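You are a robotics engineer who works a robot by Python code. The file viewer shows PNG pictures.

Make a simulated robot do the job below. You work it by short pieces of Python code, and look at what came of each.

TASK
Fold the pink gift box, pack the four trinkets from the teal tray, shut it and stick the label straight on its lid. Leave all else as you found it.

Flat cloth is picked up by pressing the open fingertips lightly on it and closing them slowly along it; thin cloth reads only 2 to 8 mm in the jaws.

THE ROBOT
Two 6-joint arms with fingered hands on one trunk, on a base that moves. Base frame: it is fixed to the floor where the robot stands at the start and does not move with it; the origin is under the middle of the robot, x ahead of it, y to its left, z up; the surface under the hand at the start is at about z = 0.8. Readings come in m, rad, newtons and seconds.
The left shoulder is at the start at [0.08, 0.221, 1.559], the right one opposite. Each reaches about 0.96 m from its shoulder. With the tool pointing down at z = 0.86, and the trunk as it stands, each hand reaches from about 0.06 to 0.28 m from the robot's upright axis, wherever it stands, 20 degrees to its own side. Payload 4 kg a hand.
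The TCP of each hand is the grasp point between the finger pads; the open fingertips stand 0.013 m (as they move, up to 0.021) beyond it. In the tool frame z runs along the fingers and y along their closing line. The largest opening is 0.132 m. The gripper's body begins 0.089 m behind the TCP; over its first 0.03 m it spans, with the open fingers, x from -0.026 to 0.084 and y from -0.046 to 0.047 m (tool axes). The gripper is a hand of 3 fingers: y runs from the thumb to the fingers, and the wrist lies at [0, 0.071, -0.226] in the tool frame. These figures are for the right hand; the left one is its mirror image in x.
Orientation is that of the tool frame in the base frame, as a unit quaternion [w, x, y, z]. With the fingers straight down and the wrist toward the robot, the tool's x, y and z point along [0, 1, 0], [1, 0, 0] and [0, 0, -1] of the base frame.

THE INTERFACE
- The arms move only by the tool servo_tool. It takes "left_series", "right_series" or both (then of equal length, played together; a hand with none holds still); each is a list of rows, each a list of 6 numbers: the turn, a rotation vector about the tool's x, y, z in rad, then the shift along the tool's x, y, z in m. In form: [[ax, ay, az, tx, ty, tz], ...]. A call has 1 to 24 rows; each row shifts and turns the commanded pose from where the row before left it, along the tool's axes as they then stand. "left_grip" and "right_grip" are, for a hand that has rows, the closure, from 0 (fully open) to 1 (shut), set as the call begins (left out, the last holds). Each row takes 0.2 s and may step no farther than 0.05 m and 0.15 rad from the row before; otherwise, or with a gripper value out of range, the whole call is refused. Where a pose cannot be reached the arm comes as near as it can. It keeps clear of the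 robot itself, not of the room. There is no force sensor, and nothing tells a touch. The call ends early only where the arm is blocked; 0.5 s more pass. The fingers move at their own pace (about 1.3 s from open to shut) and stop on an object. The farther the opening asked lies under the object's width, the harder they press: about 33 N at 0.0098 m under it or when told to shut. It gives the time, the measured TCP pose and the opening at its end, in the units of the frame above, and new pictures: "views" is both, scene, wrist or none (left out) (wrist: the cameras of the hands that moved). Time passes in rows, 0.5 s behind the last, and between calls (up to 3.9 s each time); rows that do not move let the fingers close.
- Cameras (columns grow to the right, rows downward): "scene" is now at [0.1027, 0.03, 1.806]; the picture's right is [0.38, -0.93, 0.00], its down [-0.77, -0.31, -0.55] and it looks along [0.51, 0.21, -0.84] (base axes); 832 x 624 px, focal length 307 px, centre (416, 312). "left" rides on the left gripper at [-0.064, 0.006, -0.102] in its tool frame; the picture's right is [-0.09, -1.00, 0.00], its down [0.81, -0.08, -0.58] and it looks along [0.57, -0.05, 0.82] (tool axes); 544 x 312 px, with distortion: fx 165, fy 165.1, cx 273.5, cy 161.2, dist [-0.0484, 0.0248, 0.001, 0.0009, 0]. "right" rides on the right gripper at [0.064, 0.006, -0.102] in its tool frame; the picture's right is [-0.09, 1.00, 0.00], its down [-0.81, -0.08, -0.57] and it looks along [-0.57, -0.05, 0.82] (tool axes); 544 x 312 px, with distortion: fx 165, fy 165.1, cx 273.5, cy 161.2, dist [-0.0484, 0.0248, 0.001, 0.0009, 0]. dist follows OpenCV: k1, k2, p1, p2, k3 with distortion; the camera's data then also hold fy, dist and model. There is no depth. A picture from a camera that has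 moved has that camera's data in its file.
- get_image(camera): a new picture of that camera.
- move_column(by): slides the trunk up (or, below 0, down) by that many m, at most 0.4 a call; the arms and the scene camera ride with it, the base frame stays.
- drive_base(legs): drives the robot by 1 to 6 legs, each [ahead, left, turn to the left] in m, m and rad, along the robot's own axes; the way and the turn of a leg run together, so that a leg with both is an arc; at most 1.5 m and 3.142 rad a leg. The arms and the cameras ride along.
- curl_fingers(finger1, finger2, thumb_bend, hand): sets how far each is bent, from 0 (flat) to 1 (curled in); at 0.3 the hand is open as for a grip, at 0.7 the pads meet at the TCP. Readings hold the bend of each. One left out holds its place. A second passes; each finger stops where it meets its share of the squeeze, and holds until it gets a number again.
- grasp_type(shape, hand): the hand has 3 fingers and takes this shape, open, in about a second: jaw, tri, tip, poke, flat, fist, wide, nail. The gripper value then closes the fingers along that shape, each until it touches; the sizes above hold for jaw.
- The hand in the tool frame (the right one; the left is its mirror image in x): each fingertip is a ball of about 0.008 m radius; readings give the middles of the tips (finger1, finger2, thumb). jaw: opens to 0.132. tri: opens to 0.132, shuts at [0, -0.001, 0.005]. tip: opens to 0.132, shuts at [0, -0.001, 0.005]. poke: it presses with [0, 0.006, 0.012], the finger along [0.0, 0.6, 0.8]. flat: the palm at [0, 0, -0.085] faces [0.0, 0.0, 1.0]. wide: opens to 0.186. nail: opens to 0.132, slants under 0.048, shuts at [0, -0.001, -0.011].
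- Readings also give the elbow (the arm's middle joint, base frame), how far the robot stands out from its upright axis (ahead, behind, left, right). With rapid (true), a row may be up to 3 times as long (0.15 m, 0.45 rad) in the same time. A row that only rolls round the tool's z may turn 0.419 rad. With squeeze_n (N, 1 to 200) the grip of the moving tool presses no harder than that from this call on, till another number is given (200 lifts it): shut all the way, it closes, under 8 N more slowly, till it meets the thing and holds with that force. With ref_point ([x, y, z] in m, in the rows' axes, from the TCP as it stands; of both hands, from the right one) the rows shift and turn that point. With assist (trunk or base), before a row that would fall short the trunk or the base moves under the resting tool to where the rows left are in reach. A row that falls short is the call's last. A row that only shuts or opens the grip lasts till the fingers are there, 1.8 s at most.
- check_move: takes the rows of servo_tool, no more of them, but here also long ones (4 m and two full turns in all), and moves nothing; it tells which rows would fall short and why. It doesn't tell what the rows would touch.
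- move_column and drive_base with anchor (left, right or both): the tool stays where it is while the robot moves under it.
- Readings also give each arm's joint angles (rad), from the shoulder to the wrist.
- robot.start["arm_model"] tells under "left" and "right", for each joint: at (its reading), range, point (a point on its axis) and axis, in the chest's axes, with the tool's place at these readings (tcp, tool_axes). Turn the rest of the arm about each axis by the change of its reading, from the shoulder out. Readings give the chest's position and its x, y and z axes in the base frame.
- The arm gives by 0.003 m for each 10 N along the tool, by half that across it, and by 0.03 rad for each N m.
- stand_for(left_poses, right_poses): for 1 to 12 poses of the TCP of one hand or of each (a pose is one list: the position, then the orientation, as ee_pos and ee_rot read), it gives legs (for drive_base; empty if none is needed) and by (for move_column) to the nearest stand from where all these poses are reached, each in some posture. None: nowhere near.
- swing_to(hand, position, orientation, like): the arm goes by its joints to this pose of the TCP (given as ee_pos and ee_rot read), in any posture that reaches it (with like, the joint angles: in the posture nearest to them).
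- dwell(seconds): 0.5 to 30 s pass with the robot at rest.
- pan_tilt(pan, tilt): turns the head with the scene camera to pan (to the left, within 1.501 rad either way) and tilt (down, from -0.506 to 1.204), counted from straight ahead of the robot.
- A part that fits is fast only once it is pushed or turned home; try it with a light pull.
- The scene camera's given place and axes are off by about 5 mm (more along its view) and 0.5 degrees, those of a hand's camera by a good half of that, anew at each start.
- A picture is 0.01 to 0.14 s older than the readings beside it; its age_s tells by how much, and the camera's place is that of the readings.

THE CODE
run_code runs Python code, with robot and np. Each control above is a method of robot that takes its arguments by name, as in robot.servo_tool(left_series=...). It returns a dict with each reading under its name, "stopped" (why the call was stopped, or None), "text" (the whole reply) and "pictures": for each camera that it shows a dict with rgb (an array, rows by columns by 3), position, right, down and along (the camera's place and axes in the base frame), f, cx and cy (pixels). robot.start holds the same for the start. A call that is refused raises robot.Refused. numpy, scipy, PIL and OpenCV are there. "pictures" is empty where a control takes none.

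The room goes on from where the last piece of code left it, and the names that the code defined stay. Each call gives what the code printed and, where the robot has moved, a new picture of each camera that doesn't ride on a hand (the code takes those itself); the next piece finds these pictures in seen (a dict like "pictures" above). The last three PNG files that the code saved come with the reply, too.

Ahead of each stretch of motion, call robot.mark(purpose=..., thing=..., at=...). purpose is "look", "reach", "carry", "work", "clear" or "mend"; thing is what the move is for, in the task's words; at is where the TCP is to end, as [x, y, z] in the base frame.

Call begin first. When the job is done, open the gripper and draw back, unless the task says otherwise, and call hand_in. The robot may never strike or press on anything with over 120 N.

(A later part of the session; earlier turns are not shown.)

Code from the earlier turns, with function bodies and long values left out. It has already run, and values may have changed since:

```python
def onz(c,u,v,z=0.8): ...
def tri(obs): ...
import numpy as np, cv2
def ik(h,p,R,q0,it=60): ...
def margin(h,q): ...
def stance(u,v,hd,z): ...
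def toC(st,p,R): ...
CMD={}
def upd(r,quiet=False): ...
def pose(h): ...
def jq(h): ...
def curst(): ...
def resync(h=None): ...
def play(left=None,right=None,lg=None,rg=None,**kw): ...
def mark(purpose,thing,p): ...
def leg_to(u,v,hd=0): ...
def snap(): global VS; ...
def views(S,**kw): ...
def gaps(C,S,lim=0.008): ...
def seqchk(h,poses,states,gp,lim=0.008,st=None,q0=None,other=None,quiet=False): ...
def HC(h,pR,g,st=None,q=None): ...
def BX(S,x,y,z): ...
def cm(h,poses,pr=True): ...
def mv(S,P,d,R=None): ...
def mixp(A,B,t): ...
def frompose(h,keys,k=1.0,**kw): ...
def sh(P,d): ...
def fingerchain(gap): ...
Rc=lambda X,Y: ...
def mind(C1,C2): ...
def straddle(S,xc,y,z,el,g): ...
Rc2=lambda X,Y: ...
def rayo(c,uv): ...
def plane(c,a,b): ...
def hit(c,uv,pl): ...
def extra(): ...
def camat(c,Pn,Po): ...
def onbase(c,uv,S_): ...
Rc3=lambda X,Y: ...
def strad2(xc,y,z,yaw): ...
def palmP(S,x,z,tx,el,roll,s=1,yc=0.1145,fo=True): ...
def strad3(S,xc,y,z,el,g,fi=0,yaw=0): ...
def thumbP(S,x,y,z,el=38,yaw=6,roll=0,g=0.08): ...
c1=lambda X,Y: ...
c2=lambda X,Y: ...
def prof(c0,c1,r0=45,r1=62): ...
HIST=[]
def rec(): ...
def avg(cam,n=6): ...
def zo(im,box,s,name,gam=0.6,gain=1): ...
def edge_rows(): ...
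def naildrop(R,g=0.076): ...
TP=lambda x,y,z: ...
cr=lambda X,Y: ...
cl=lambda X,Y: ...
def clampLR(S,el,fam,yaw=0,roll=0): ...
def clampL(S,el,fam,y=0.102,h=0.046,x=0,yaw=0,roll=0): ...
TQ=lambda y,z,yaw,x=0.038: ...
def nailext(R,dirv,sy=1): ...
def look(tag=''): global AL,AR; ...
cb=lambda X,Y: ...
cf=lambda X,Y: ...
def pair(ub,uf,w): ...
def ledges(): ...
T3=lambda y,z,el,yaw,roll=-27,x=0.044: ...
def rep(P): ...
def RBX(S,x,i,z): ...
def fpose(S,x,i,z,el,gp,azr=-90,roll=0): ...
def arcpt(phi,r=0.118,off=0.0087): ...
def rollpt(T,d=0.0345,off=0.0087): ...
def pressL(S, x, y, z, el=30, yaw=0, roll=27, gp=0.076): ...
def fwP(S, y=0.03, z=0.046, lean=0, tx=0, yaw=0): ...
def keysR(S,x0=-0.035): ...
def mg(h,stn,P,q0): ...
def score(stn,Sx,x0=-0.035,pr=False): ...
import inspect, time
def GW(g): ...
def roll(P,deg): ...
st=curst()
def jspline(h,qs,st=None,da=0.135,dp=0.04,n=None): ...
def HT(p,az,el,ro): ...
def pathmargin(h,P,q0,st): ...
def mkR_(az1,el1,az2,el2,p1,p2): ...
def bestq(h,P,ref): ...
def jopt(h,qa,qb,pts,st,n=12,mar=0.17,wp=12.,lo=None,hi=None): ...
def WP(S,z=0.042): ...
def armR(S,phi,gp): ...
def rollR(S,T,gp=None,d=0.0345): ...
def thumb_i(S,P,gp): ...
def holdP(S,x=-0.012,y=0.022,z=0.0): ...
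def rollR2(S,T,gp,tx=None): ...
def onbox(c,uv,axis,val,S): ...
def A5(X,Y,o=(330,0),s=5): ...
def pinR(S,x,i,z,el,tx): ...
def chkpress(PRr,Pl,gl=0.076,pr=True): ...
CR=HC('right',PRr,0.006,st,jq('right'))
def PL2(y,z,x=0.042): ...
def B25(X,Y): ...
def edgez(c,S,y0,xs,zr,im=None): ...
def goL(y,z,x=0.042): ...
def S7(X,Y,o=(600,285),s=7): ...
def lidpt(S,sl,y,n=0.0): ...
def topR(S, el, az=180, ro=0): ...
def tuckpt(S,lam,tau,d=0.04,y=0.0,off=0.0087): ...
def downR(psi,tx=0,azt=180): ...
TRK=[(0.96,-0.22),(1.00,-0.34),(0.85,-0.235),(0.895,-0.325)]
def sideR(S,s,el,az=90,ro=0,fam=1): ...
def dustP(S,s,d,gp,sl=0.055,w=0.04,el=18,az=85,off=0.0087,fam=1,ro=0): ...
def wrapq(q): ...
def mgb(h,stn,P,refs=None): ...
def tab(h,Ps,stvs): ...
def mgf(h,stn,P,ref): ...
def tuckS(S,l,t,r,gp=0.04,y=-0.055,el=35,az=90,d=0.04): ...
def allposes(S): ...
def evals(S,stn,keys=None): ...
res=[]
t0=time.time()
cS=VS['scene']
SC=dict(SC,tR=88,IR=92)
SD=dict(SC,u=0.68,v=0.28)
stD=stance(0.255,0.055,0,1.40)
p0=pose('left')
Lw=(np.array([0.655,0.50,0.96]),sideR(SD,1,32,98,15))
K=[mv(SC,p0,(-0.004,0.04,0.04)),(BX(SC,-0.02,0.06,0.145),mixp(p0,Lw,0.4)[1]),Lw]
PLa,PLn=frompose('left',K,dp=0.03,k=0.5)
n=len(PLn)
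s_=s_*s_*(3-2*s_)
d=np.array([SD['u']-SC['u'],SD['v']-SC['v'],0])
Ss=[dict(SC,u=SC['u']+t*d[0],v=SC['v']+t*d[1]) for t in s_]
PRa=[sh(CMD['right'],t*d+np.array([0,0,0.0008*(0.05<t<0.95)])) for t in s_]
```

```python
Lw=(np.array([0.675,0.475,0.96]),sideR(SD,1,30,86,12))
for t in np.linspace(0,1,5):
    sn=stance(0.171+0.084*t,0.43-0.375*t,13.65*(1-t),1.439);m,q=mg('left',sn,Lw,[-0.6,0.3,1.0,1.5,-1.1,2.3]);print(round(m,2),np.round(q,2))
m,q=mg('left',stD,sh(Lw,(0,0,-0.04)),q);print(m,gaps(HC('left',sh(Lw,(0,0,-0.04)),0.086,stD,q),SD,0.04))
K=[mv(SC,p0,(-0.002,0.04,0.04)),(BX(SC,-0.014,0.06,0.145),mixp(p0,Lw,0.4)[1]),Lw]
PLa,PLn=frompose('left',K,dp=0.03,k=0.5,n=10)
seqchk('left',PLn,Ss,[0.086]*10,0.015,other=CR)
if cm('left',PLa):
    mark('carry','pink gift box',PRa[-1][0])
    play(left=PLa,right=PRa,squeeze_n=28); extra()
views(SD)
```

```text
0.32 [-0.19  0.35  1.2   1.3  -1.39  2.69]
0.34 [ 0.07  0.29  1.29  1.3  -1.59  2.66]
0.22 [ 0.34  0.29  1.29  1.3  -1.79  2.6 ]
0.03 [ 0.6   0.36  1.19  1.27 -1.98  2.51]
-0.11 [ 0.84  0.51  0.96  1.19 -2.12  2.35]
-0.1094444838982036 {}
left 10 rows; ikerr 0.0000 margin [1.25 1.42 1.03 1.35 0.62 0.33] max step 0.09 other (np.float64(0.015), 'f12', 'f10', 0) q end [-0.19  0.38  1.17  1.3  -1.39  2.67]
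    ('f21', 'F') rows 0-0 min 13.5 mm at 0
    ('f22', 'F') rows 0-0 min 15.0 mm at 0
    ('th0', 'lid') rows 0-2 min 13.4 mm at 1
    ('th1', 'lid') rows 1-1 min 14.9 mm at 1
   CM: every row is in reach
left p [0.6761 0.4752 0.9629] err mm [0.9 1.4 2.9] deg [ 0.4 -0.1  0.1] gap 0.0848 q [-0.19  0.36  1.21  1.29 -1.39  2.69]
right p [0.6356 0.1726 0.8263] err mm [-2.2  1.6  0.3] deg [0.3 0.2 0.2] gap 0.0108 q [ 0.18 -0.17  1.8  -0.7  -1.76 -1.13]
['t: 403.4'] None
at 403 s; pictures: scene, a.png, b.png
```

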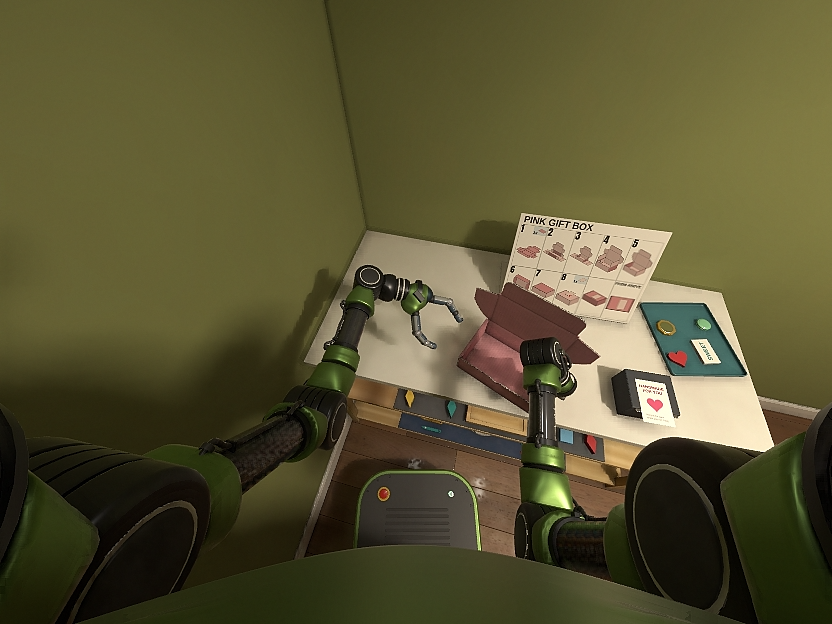

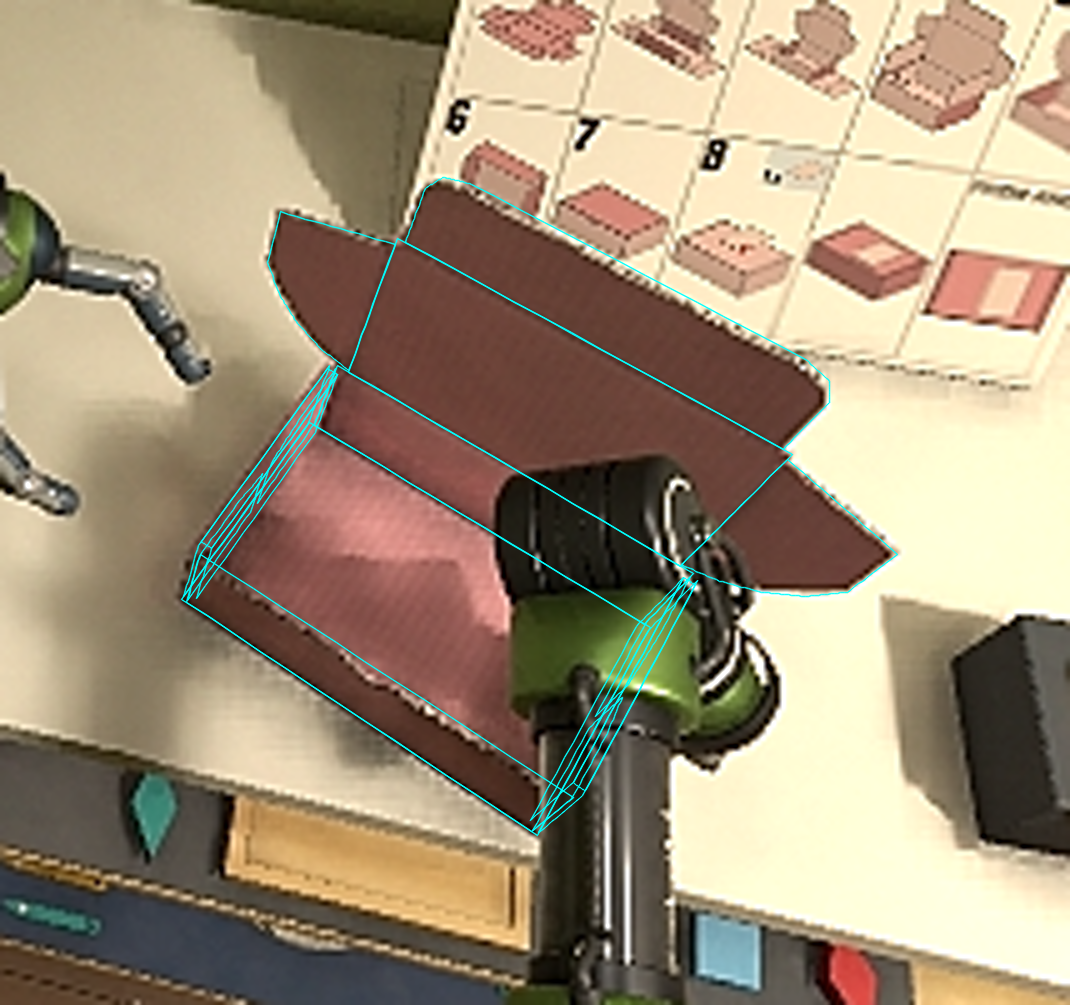

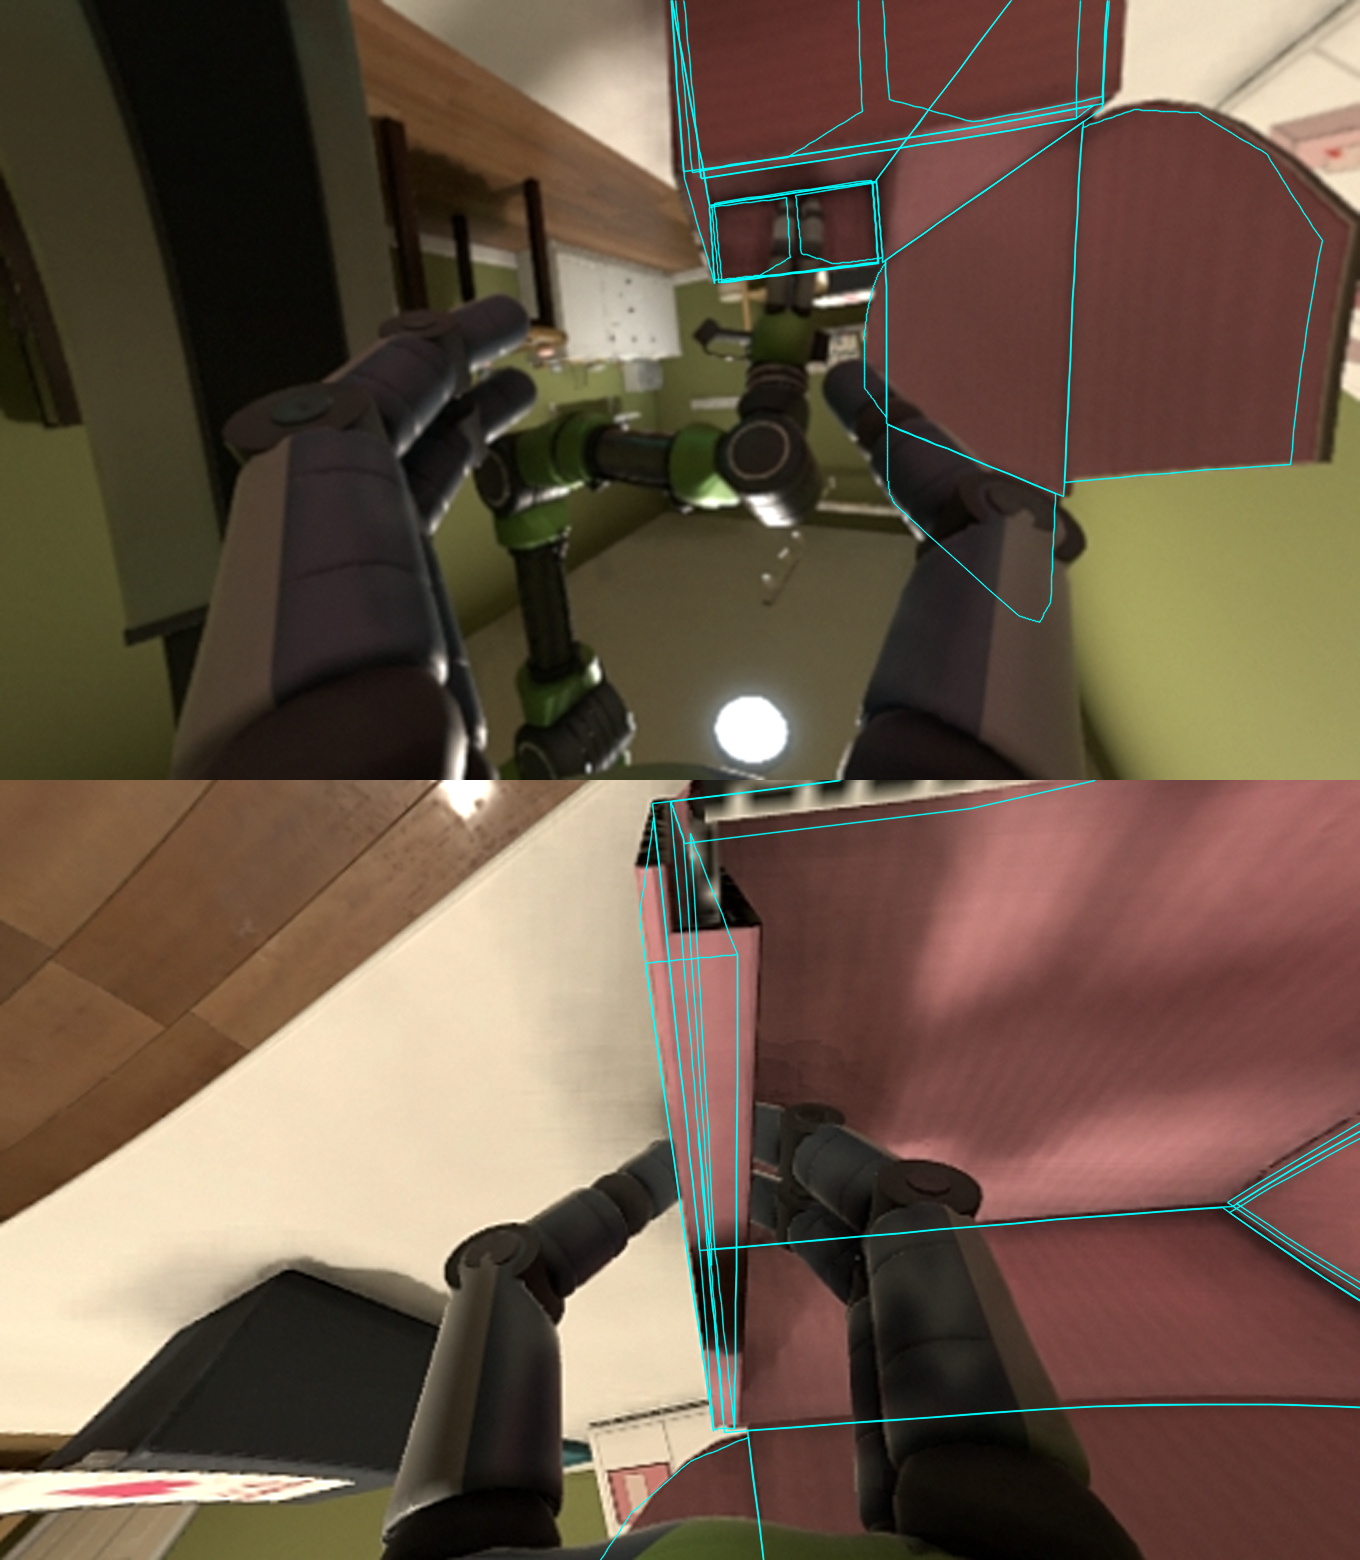

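```python
for p,el,az,ro in (((0.675,0.46,0.96),35,110,12),((0.68,0.45,0.96),38,115,12),((0.68,0.45,0.96),30,120,0)):
    L2=(np.array(p),sideR(SD,1,el,az,ro));o=[]
    for t in np.linspace(0,1,5):
        sn=stance(0.171+0.084*t,0.43-0.375*t,13.65*(1-t),1.439);m,q=mg('left',sn,L2,[-0.6,0.3,1.0,1.5,-1.1,2.3]);o.append(round(m,2))
    m,q=mg('left',stD,sh(L2,(0,0,-0.04)),q);print(o,round(m,2),gaps(HC('left',sh(L2,(0,0,-0.04)),0.04,stD,q),SD,0.04))
c_=CMD['right']
mark('clear','pink gift box',sh(c_,(0,0,0.02))[0])
play(right=[c_,c_,sh(c_,(0,0,0.008)),sh(c_,(0,0,0.02))],rg=GW(0.042)); extra()
snap()
zo(avg('right',6),(150,0,420,312),4,'b.png',0.7,1.1)
zo(avg('left',6),(260,50,380,140),9,'a.png',0.6,1.5)
```

```text
[0.01, 0.12, 0.22, 0.32, 0.15] 0.16 {}
[-0.12, 0.03, 0.17, 0.28, 0.24] 0.24 {('f12', 'F'): np.float64(0.037502519878895156), ('f12', 'eFL'): np.float64(0.03767335740337848), ('f12', 'SL'): np.float64(0.034945461748314983), ('f12', 'tL'): np.float64(0.036719721979552165)}
[-0.43, -0.24, -0.08, 0.04, 0.15] 0.15 {('f12', 'F'): np.float64(0.03369718054329224), ('f12', 'eFL'): np.float64(0.034719391447149396), ('f12', 'SL'): np.float64(0.03224170068578491), ('f12', 'tL'): np.float64(0.03323948341483918), ('f12', 'IL'): np.float64(0.03948009582168105)}
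left p [0.6763 0.4751 0.963 ] err mm [1.1 1.3 3. ] deg [ 0.5 -0.1  0.1] gap 0.0848 q [-0.19  0.36  1.21  1.29 -1.39  2.69]
right p [0.6357 0.1717 0.8461] err mm [-2.1  0.7  0.1] deg [0.1 0.3 0.1] gap 0.0421 q [ 0.18 -0.17  1.86 -0.71 -1.8  -1.17]
['t: 405.7'] None
at 406 s; pictures: scene, b.png, a.png
```

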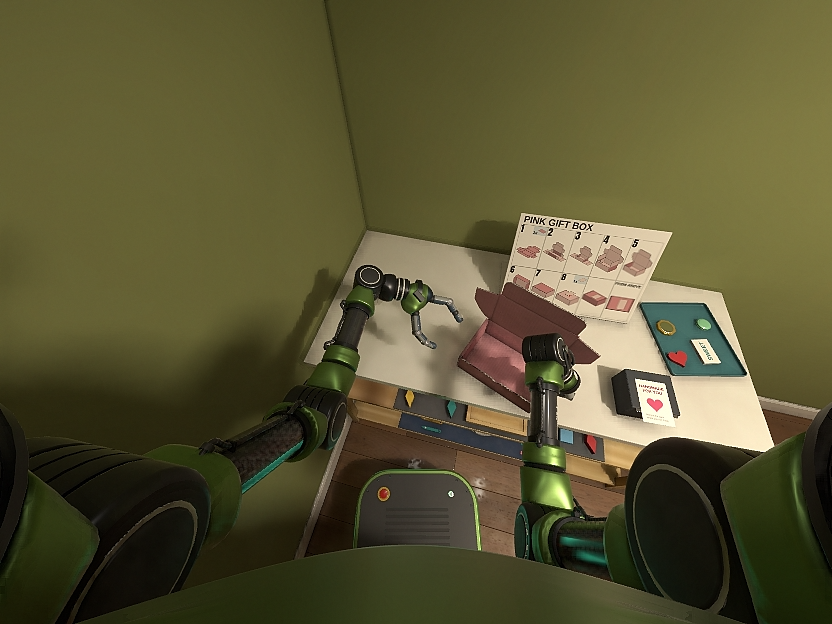

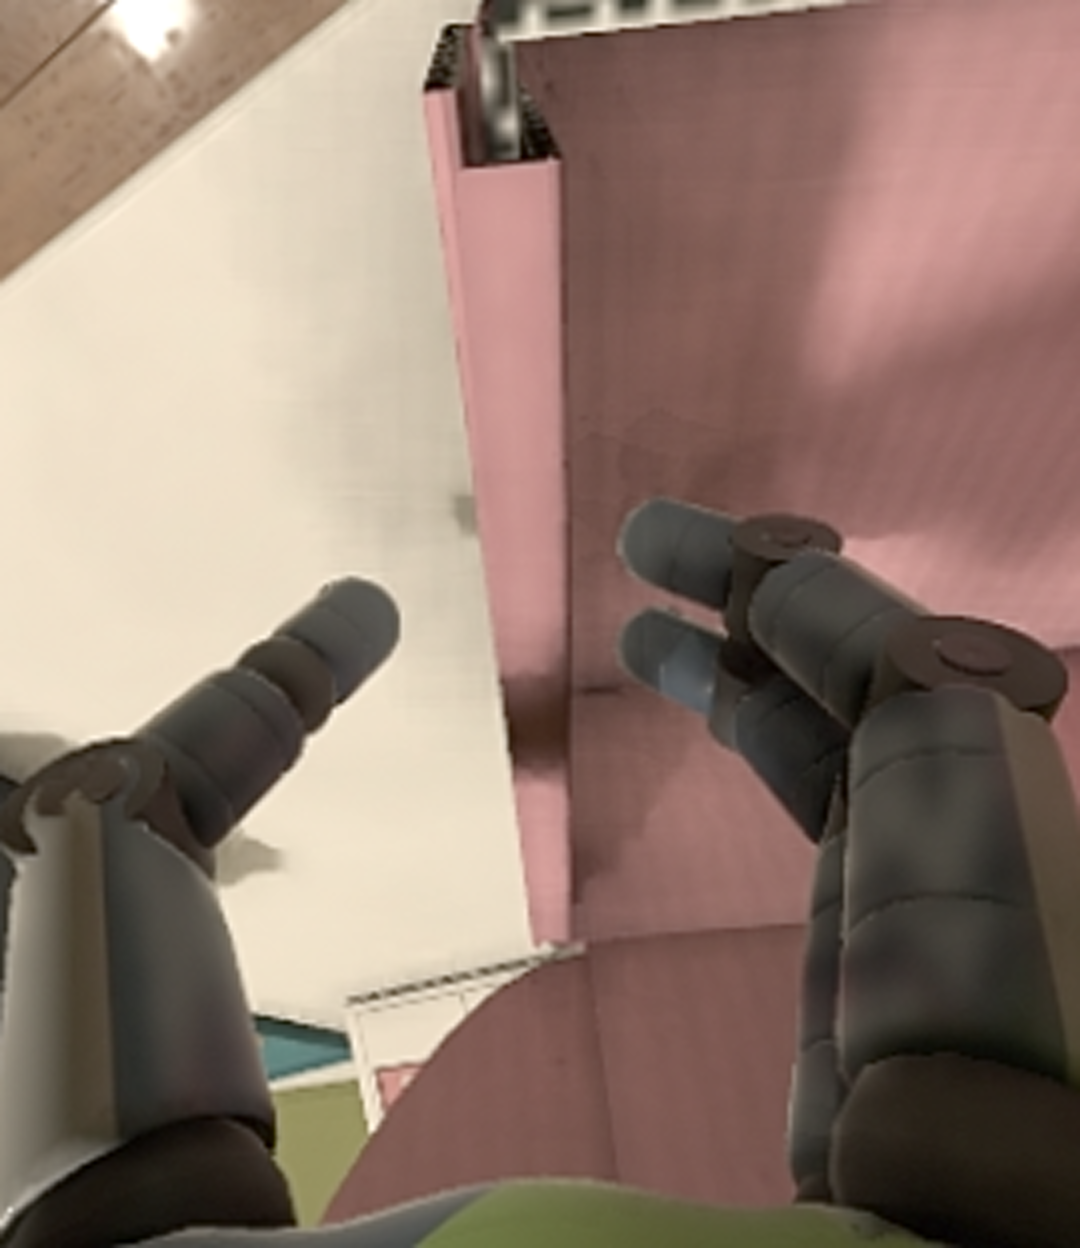

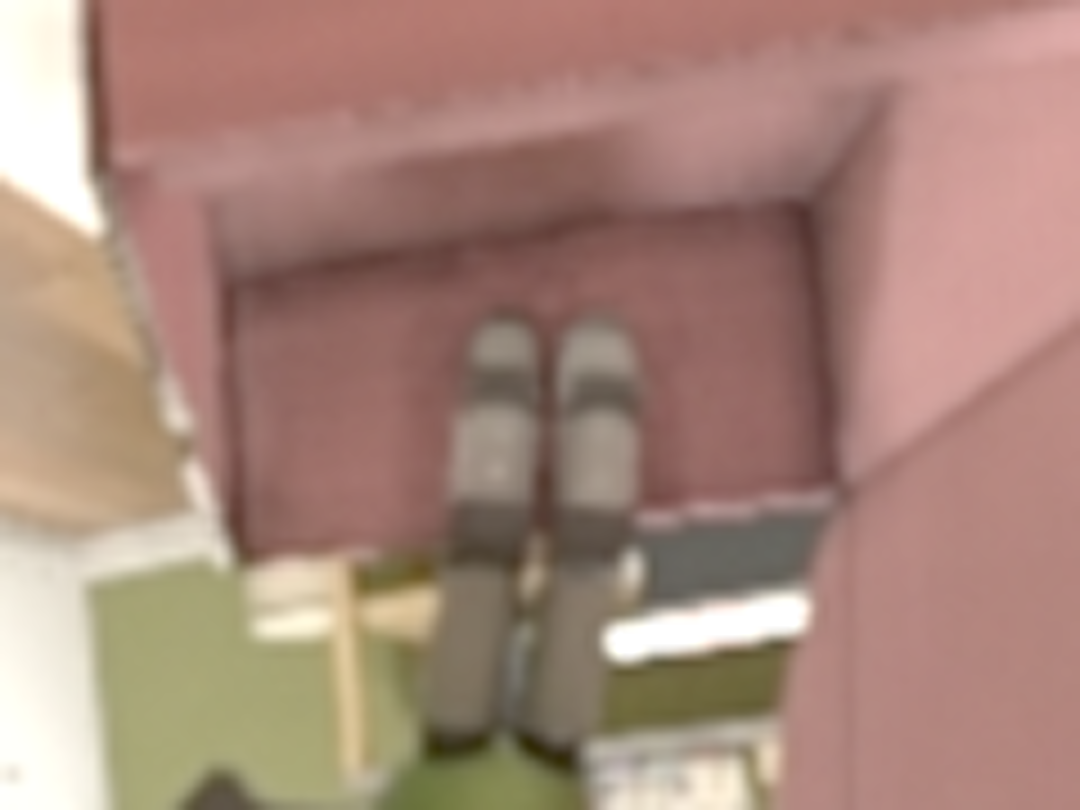

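```python
cL=VS['left']
for X,Y in ((390,122),(460,215),(532,182)): print('leg',np.round(onz(cL,(X+.5)/2.5-.5,(Y+.5)/2.5-.5,0.0),2))
best_=[]
for p in ((0.68,0.45,0.975),(0.69,0.46,0.975)):
  for el in (30,38,46):
    for az in (95,103,110):
      for ro in (0,12,24):
        L2=(np.array(p),sideR(SD,1,el,az,ro));o=[]
        for t in (0,0.5,1):
            sn=stance(0.171+0.084*t,0.43-0.375*t,13.65*(1-t),1.439);m,q=mg('left',sn,L2,[-0.6,0.3,1.0,1.5,-1.1,2.3]);o.append(round(m,2))
        o.append(round(mg('left',stD,sh(L2,(0,0,-0.04)),q)[0],2));best_.append((min(o),p,el,az,ro,o))
best_.sort(key=lambda t:-t[0]);print(*best_[:5],sep='\n')
for p in ((0.57,0.11,0.97),(0.59,0.10,0.97)):
  for ps,tx in ((100,15),(120,15),(132,12)):
    print(p,ps,tx,mg('right',st,(np.array(p),downR(ps,tx,170)),jq('right')))
```

```text
leg [-0.81 -0.22  0.  ]
leg [-1.39 -0.8   0.  ]
leg [-0.83 -0.83  0.  ]
(0.12, (0.69, 0.46, 0.975), 46, 110, 24, [0.15, 0.37, 0.12, 0.12])
(0.11, (0.68, 0.45, 0.975), 46, 110, 24, [0.13, 0.36, 0.11, 0.12])
(0.11, (0.69, 0.46, 0.975), 38, 110, 24, [0.23, 0.39, 0.11, 0.11])
(0.1, (0.68, 0.45, 0.975), 38, 110, 24, [0.21, 0.38, 0.1, 0.1])
(0.09, (0.68, 0.45, 0.975), 30, 110, 24, [0.3, 0.39, 0.09, 0.09])
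(0.57, 0.11, 0.97) 100 15 (0.1624819888395157, array([ 0.4414, -0.4277,  2.4031, -0.6416, -1.4461, -1.954 ]))
(0.57, 0.11, 0.97) 120 15 (0.13858309586605344, array([ 0.5099, -0.4951,  2.427 , -0.4875, -1.184 , -2.2847]))
(0.57, 0.11, 0.97) 132 12 (0.1350041186734594, array([ 0.5648, -0.4855,  2.4306, -0.3303, -1.1343, -2.5717]))
(0.59, 0.1, 0.97) 100 15 (0.2068359979299048, array([ 0.4665, -0.3612,  2.3588, -0.6276, -1.4503, -1.9858]))
(0.59, 0.1, 0.97) 120 15 (0.180291963392321, array([ 0.5302, -0.4257,  2.3853, -0.4684, -1.1999, -2.3165]))
(0.59, 0.1, 0.97) 132 12 (0.1777791539917053, array([ 0.5793, -0.4156,  2.3879, -0.3149, -1.1558, -2.5953]))
at 406 s; pictures: none, as the robot has not moved
```

```python
L2=(np.array([0.69,0.46,0.975]),sideR(SD,1,38,110,24))
R2=(np.array([0.585,0.10,0.975]),downR(105,15,170))
pr_=pose('right')
PRa,PRn=frompose('right',[sh(pr_,(0,0,0.062)),R2],dp=0.03,k=0.5);n=len(PRa)
PLa,PLn=frompose('left',[L2],n=n)
seqchk('right',PRn,[SD]*n,[0.045]*n,0.02)
if cm('right',PRa) and cm('left',PLa):
    mark('clear','pink gift box',R2[0])
    play(left=PLa,right=PRa,lg=GW(0.04),rg=GW(0.05)); extra()
    lg_=leg_to(0.255,0.055,0);print(lg_)
    mark('reach','trinkets',np.array([0.584,-0.365,0.975]))
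    upd(robot.drive_base(legs=[lg_],anchor='left'));extra();resync()
    print(curst(),pose('left')[0],pose('right')[0],jq('left'),jq('right'))
```

```text
right 9 rows; ikerr 0.0000 margin [1.39 0.76 0.18 2.08 0.06 0.94] max step 0.15 other (9,) q end [ 0.48 -0.39  2.39 -0.6  -1.39 -2.06]
    ('f12', 'IR') rows 0-1 min 14.3 mm at 0
    ('f22', 'IR') rows 0-1 min 14.3 mm at 0
    ('th2', 'SR') rows 0-1 min 17.7 mm at 0
    ('f12', 'tR') rows 1-1 min 17.5 mm at 1
    ('f22', 'tR') rows 1-1 min 17.8 mm at 1
   CM: every row is in reach
   CM: every row is in reach
left p [0.688  0.4601 0.9735] err mm [-0.9  1.4  1.5] deg [ 0.3  0.3 -0.2] gap 0.0392 q [-0.25  0.16  1.57  1.15 -1.05  2.77]
right p [0.5852 0.0977 0.9754] err mm [-0.8 -2.   0.4] deg [0.2 0.6 0.1] gap 0.05 q [ 0.5  -0.39  2.39 -0.58 -1.39 -2.09]
['t: 408.0'] None
[0.040862154640016794, -0.3852633374177237, -0.23858208303518913]
['t: 416.4'] None
(array([0.2555, 0.0565, 1.4404]), array([[ 1.    ,  0.0056,  0.0009],
       [-0.0056,  1.    ,  0.0009],
       [-0.0009, -0.0009,  1.    ]])) [0.6904 0.4601 0.9754] [ 0.5774 -0.3662  0.9742] [ 0.909  0.288  1.396  1.319 -1.897  2.438] [ 0.503 -0.389  2.388 -0.579 -1.388 -2.087]
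at 416 s; pictures: scene
```

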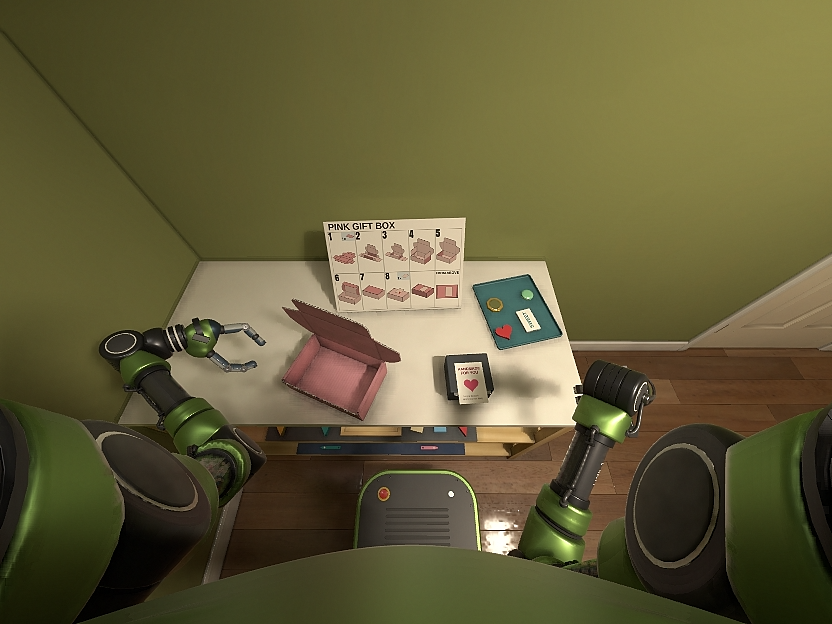

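```python
cPrev=HIST[-1][0]['scene']
views(SD); st=curst()
imS=avg('scene',10)
zo(imS,(465,268,575,355),11,'c.png',0.9,1.0)
```

```text
at 416 s; pictures: a.png, b.png, c.png
```

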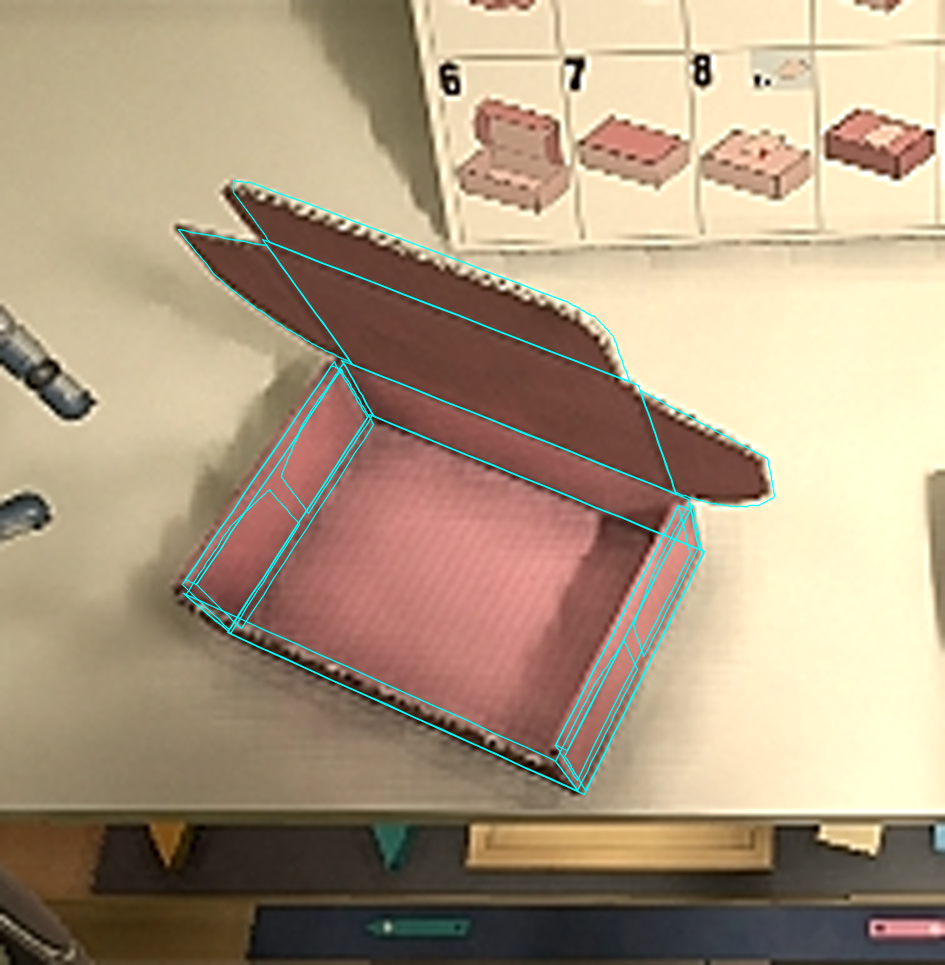

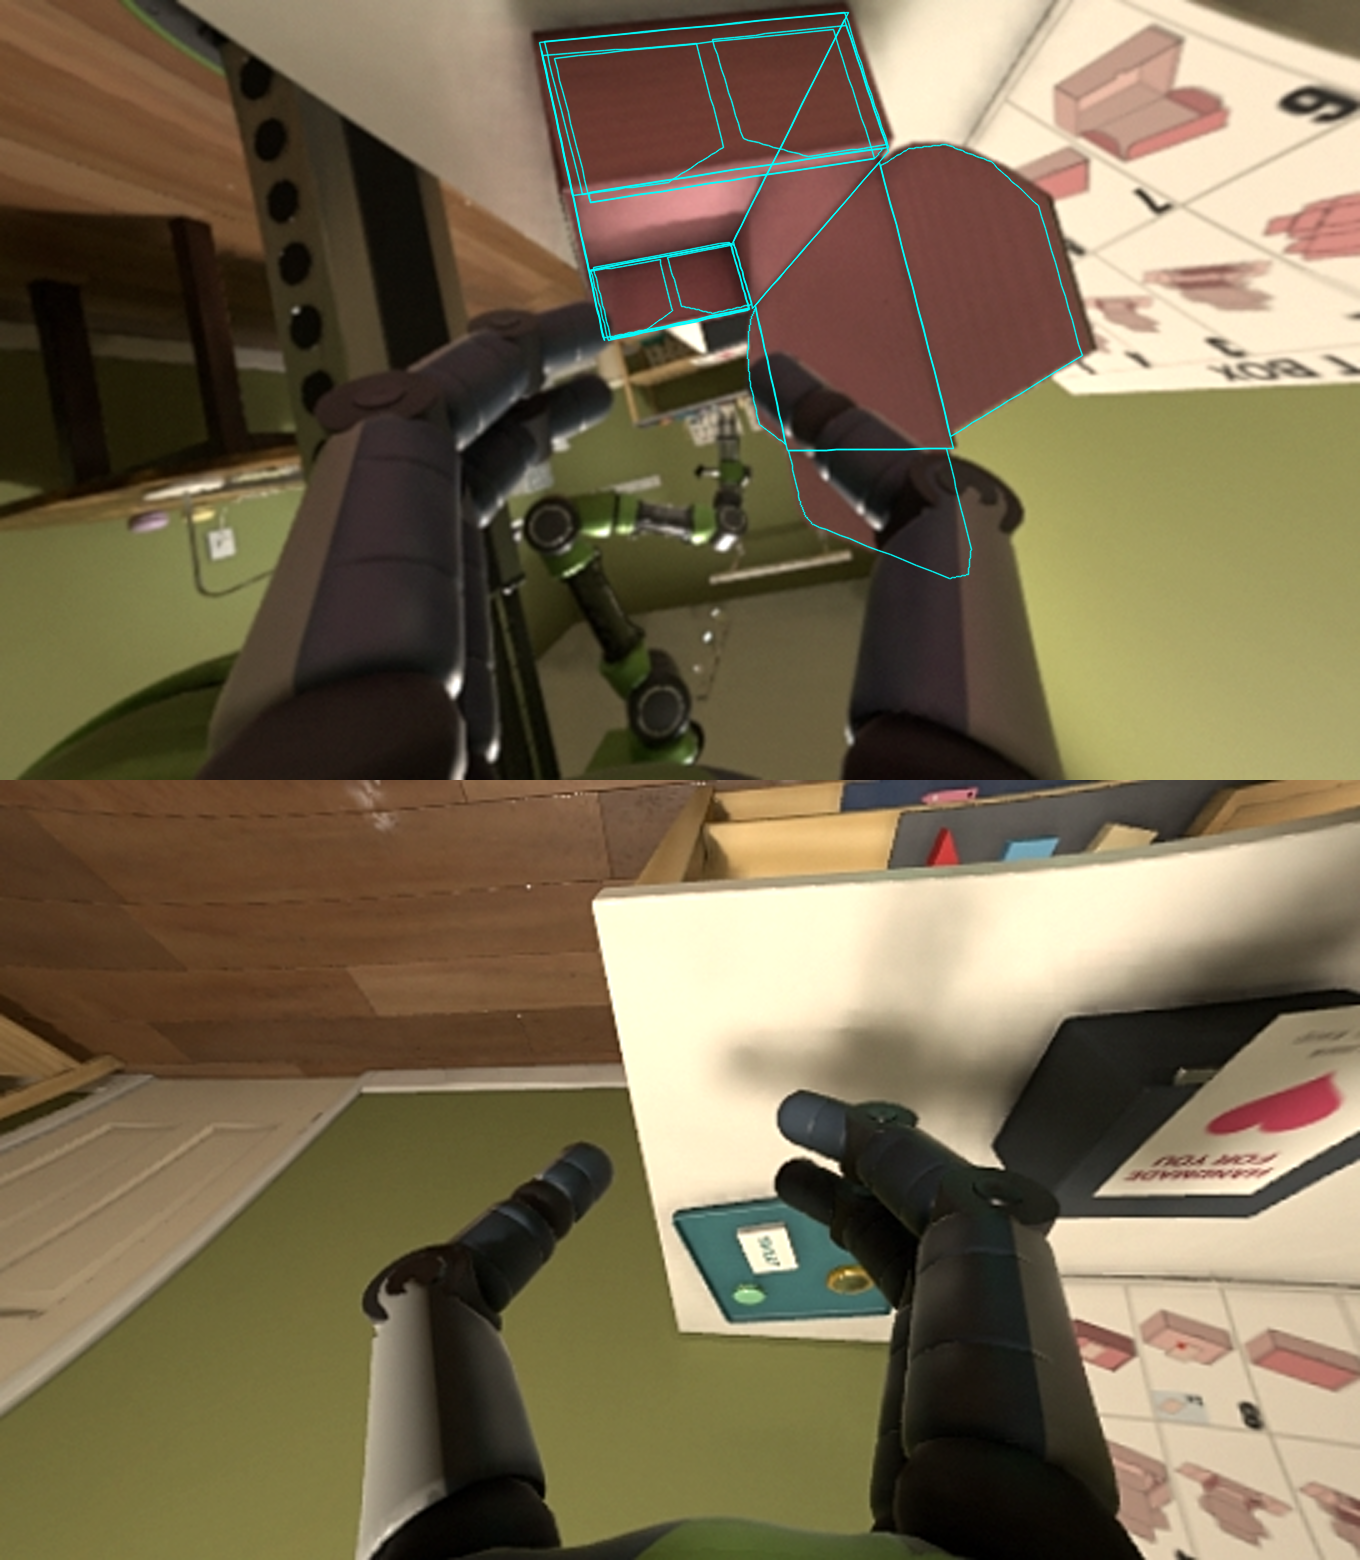

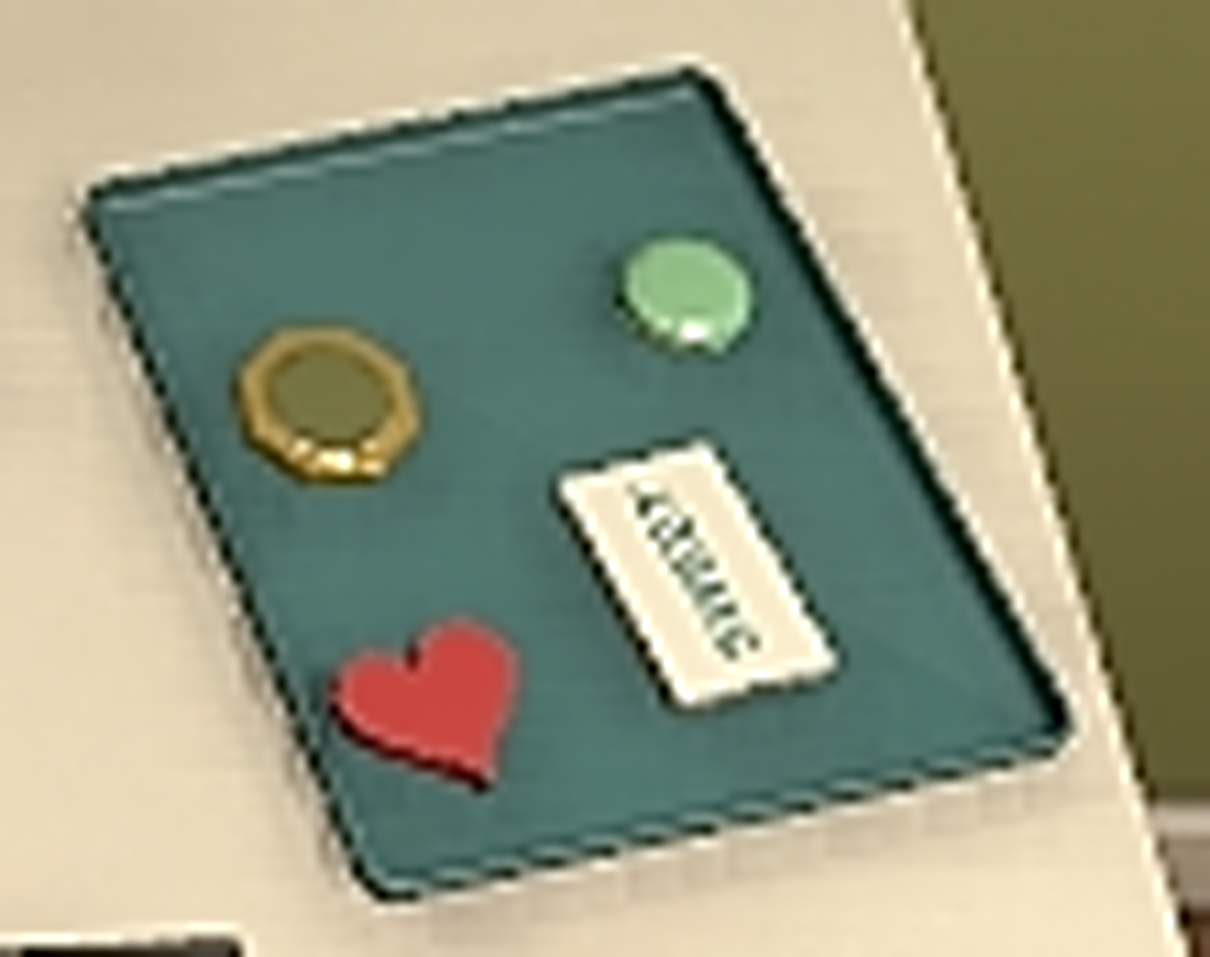

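```python
cN=VS['scene'];cR=VS['right']
def C11(X,Y): return (465+(X+.5)/11-.5,268+(Y+.5)/11-.5)
F_={'b1':((637,381),(557,483)),'b2':((750,376),(706,441)),'b3':((848,545),(838,665)),'b4':((732,550),(683,710)),'htip':((598,565),(492,775)),'hnotch':((535,478),(413,665)),'ring':((466,288),(333,390)),'green':((728,268),(689,283)),
 'trayFL':((510,628),(375,893)),'trayFR':((1025,620),(1072,735)),'trayBL':((278,125),(88,195)),'trayBR':((735,127),(700,68))}
for k,(a,b) in F_.items():
    X,e=tri([(cS,*S7(*a)),(cN,*C11(*b))]);print(k,np.round(X,4),np.round(e,4))
for nm,pts in (('ring',[(238,395),(325,322),(425,410),(345,487)]),('green',[(618,290),(680,235),(757,300),(700,357)]),('heart',[(333,695),(365,650),(460,618),(518,660),(492,778),(400,742)])):
    print(nm,[np.round(onz(cN,*C11(*p),0.818)[:2],4).tolist() for p in pts])
zo(avg('right',10),(255,150,385,230),9,'a.png',0.9,1.0)
zo(imS,(435,345,505,412),14,'b.png',0.8,1.0)
zo(imS,(375,265,470,315),12,'c.png',0.9,1.0)
```

```text
b1 [ 0.9022 -0.277   0.8269] [0. 0.]
b2 [ 0.9142 -0.3234  0.8306] [0.0002 0.0002]
b3 [ 0.8398 -0.3487  0.8245] [0.0002 0.0002]
b4 [ 0.8262 -0.3008  0.8233] [0.0001 0.0001]
htip [ 0.8032 -0.2404  0.8273] [0.0001 0.0001]
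hnotch [ 0.8411 -0.2241  0.8254] [0.0005 0.0005]
ring [ 0.9401 -0.2161  0.8215] [0. 0.]
green [ 0.9764 -0.3322  0.826 ] [0.0002 0.0002]
trayFL [ 0.7687 -0.2032  0.821 ] [0.0008 0.0008]
trayFR [ 0.8179 -0.4109  0.8246] [0.0016 0.0016]
trayBL [ 1.023  -0.1503  0.8135] [0.0004 0.0004]
trayBR [ 1.0588 -0.3511  0.8306] [0.0005 0.0005]
ring [[0.941, -0.1875], [0.9683, -0.2184], [0.9349, -0.2445], [0.9069, -0.2156]]
green [[0.9799, -0.3129], [1.0013, -0.3368], [0.9756, -0.356], [0.954, -0.3335]]
heart [[0.8348, -0.2015], [0.8499, -0.2131], [0.8606, -0.243], [0.8461, -0.2578], [0.8072, -0.2434], [0.8191, -0.2187]]
at 416 s; pictures: a.png, b.png, c.png
```

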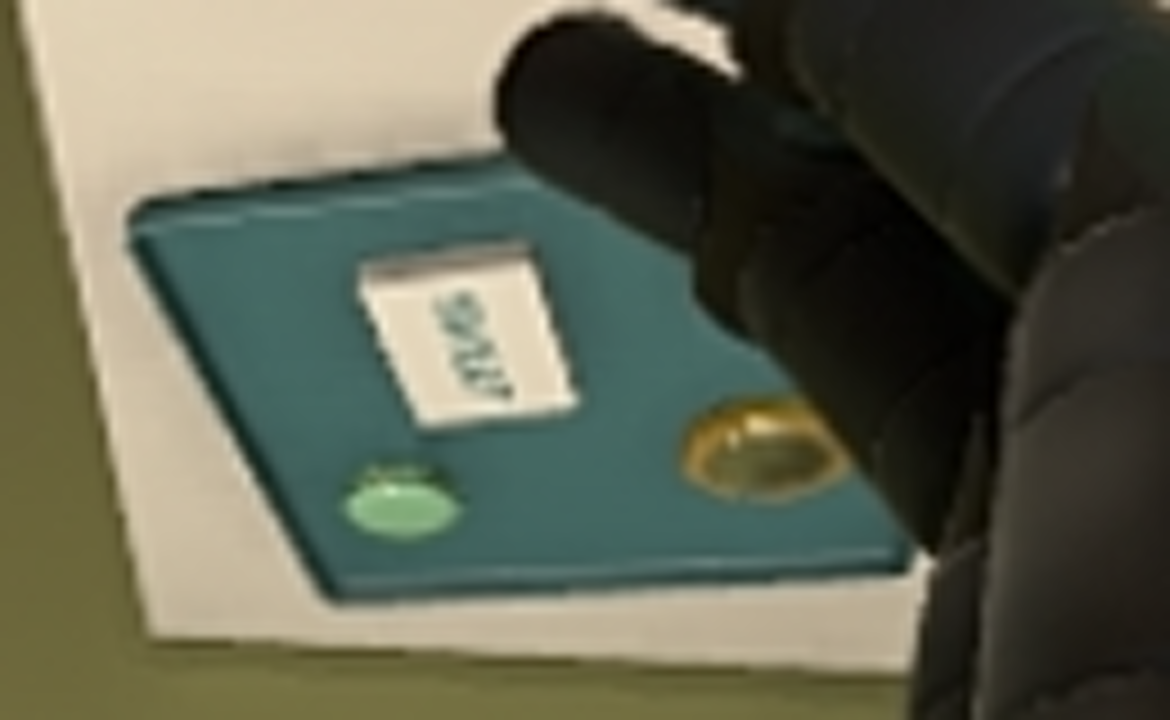

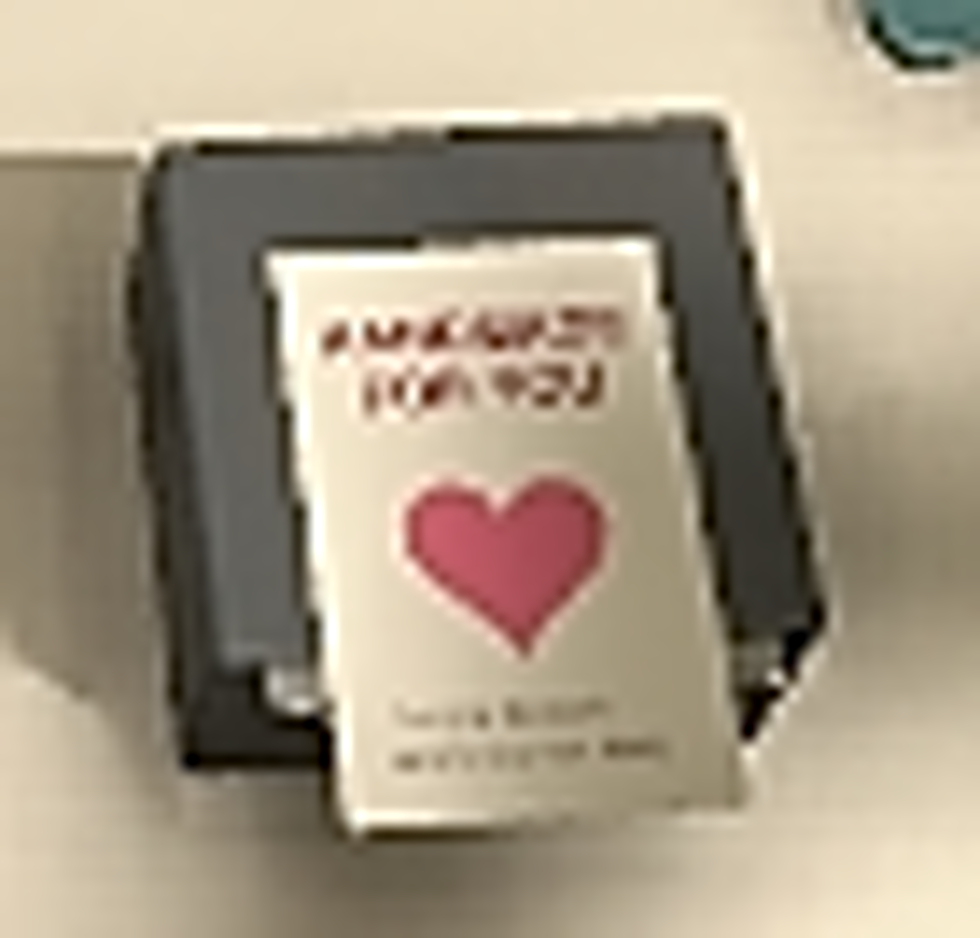

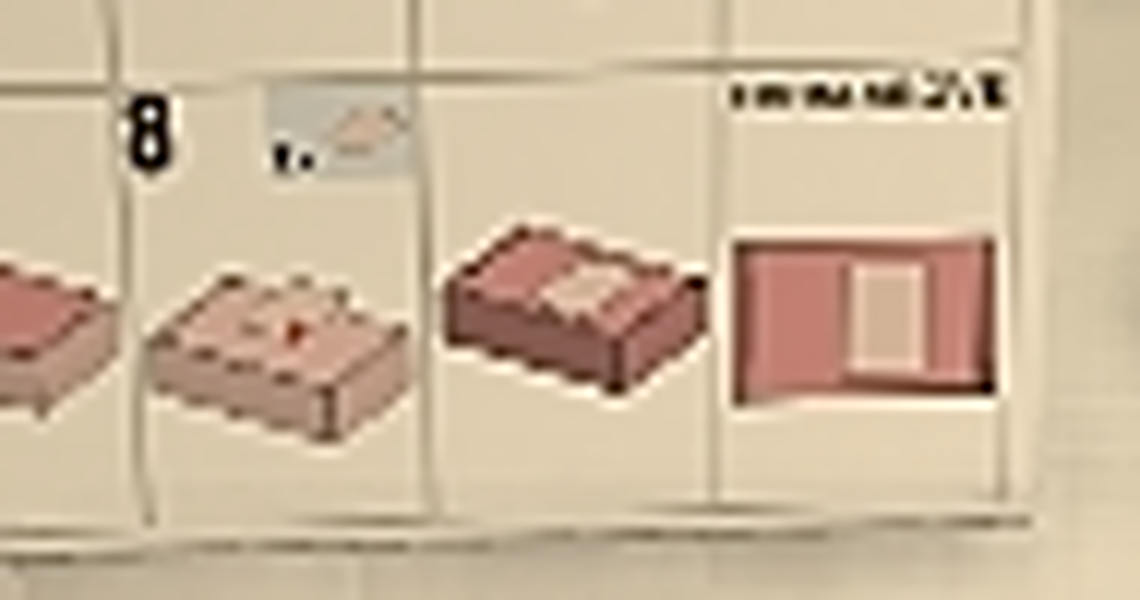

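```python
SD=dict(SD,lid=4.8,F=88,B=89.5)
SD['u'],SD['v']=BX(SD,-0.001,0.001,0)[:2]
for dz in (0,-0.035):
    stn=(st[0]+np.array([0,0,dz]),st[1]);print('dz',dz)
    for nm,(u,v),pss in (('bar',(0.873,-0.316),(107,)),('ring',(0.938,-0.216),(120,140,160)),('green',(0.977,-0.334),(120,135,150)),('heart',(0.833,-0.23),(152,160))):
        print(' ',nm,[(ps,tx,round(mgf('right',stn,(np.array([u,v,0.818]),downR(ps,tx,ps+90 if ps<135 else 180)),[0.3,0.4,1.0,0,-1.0,-1.8]),2)) for ps in pss for tx in (0,6)])
def putP(S,x,y,pb,tx=0,z=0.0135,azt=180): return (BX(S,x,y,z),downR(pb+S['yaw'],tx,azt+S['yaw']))
def putchk(S,x,y,pb,tx,gp,stn,z=0.0135):
    P=putP(S,x,y,pb,tx,z);q,e=ik('right',*toC(stn,*P),np.array([-0.8,0.3,1.0,-0.5,-1.6,-1.0]))[:2]
    if e>1e-3: return -1,0
    m=min(float(np.min(margin('right',q))),q[2]-0.15)
    g_={a:b for a,b in gaps(HC('right',P,gp,stn,q),S,0.02).items() if a[1] not in('base','table')}
    P2=sh(P,(0,0,0.09));m2=mgf('right',stn,P2,q)
    g2={a:b for a,b in gaps(HC('right',P2,gp,stn,q),S,0.02).items()}
    return min(m,m2),min(list(g_.values())+list(g2.values())+[0.02])
stn=(st[0]+np.array([0,0,-0.0]),st[1])
t0=time.time()
for x in (-0.03,0.0,0.03):
    for y in (0.055,0.02,-0.02,-0.06):
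        o=[]
        for pb in (105,120,135,150,165,180):
            for tx in (0,7,14):
                m,g=putchk(SD,x,y,pb,tx,0.06,stn)
                if m>0.06 and g>0.002: o.append((pb,tx,round(m,2),round(g*1000)))
        print(x,y,o)
print(time.time()-t0)
```

```text
dz 0
  bar [(107, 0, 0.8), (107, 6, 0.86)]
  ring [(120, 0, 0.58), (120, 6, 0.73), (140, 0, 0.73), (140, 6, 0.83), (160, 0, 0.29), (160, 6, 0.32)]
  green [(120, 0, -1.0), (120, 6, -1.0), (135, 0, -1.0), (135, 6, 0.39), (150, 0, 0.16), (150, 6, 0.4)]
  heart [(152, 0, 0.38), (152, 6, 0.43), (160, 0, 0.19), (160, 6, 0.22)]
dz -0.035
  bar [(107, 0, 0.71), (107, 6, 0.78)]
  ring [(120, 0, 0.76), (120, 6, 0.87), (140, 0, 0.71), (140, 6, 0.75), (160, 0, 0.25), (160, 6, 0.28)]
  green [(120, 0, 0.21), (120, 6, 0.5), (135, 0, 0.44), (135, 6, 0.63), (150, 0, 0.31), (150, 6, 0.32)]
  heart [(152, 0, 0.35), (152, 6, 0.38), (160, 0, 0.17), (160, 6, 0.19)]
-0.03 0.055 []
-0.03 0.02 []
-0.03 -0.02 []
-0.03 -0.06 []
0.0 0.055 []
0.0 0.02 [(165, 0, np.float64(0.32), 8), (165, 7, np.float64(0.24), 6), (180, 0, 0.46, 6), (180, 7, 0.46, 8), (180, 14, np.float64(0.41), 3)]
0.0 -0.02 [(150, 0, 0.13, 13), (150, 7, 0.13, 9), (150, 14, 0.13, 4), (165, 0, 0.26, 8), (165, 7, 0.26, 6), (180, 0, 0.4, 6), (180, 7, 0.41, 8), (180, 14, 0.41, 3)]
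0.0 -0.06 [(150, 0, 0.08, 10), (150, 7, 0.08, 9), (150, 14, 0.08, 4), (165, 0, 0.22, 8), (165, 7, 0.22, 6), (180, 0, 0.37, 6), (180, 7, 0.37, 8), (180, 14, 0.38, 3)]
0.03 0.055 []
0.03 0.02 []
0.03 -0.02 []
0.03 -0.06 []
17.23594880104065
at 416 s; pictures: none, as the robot has not moved
```

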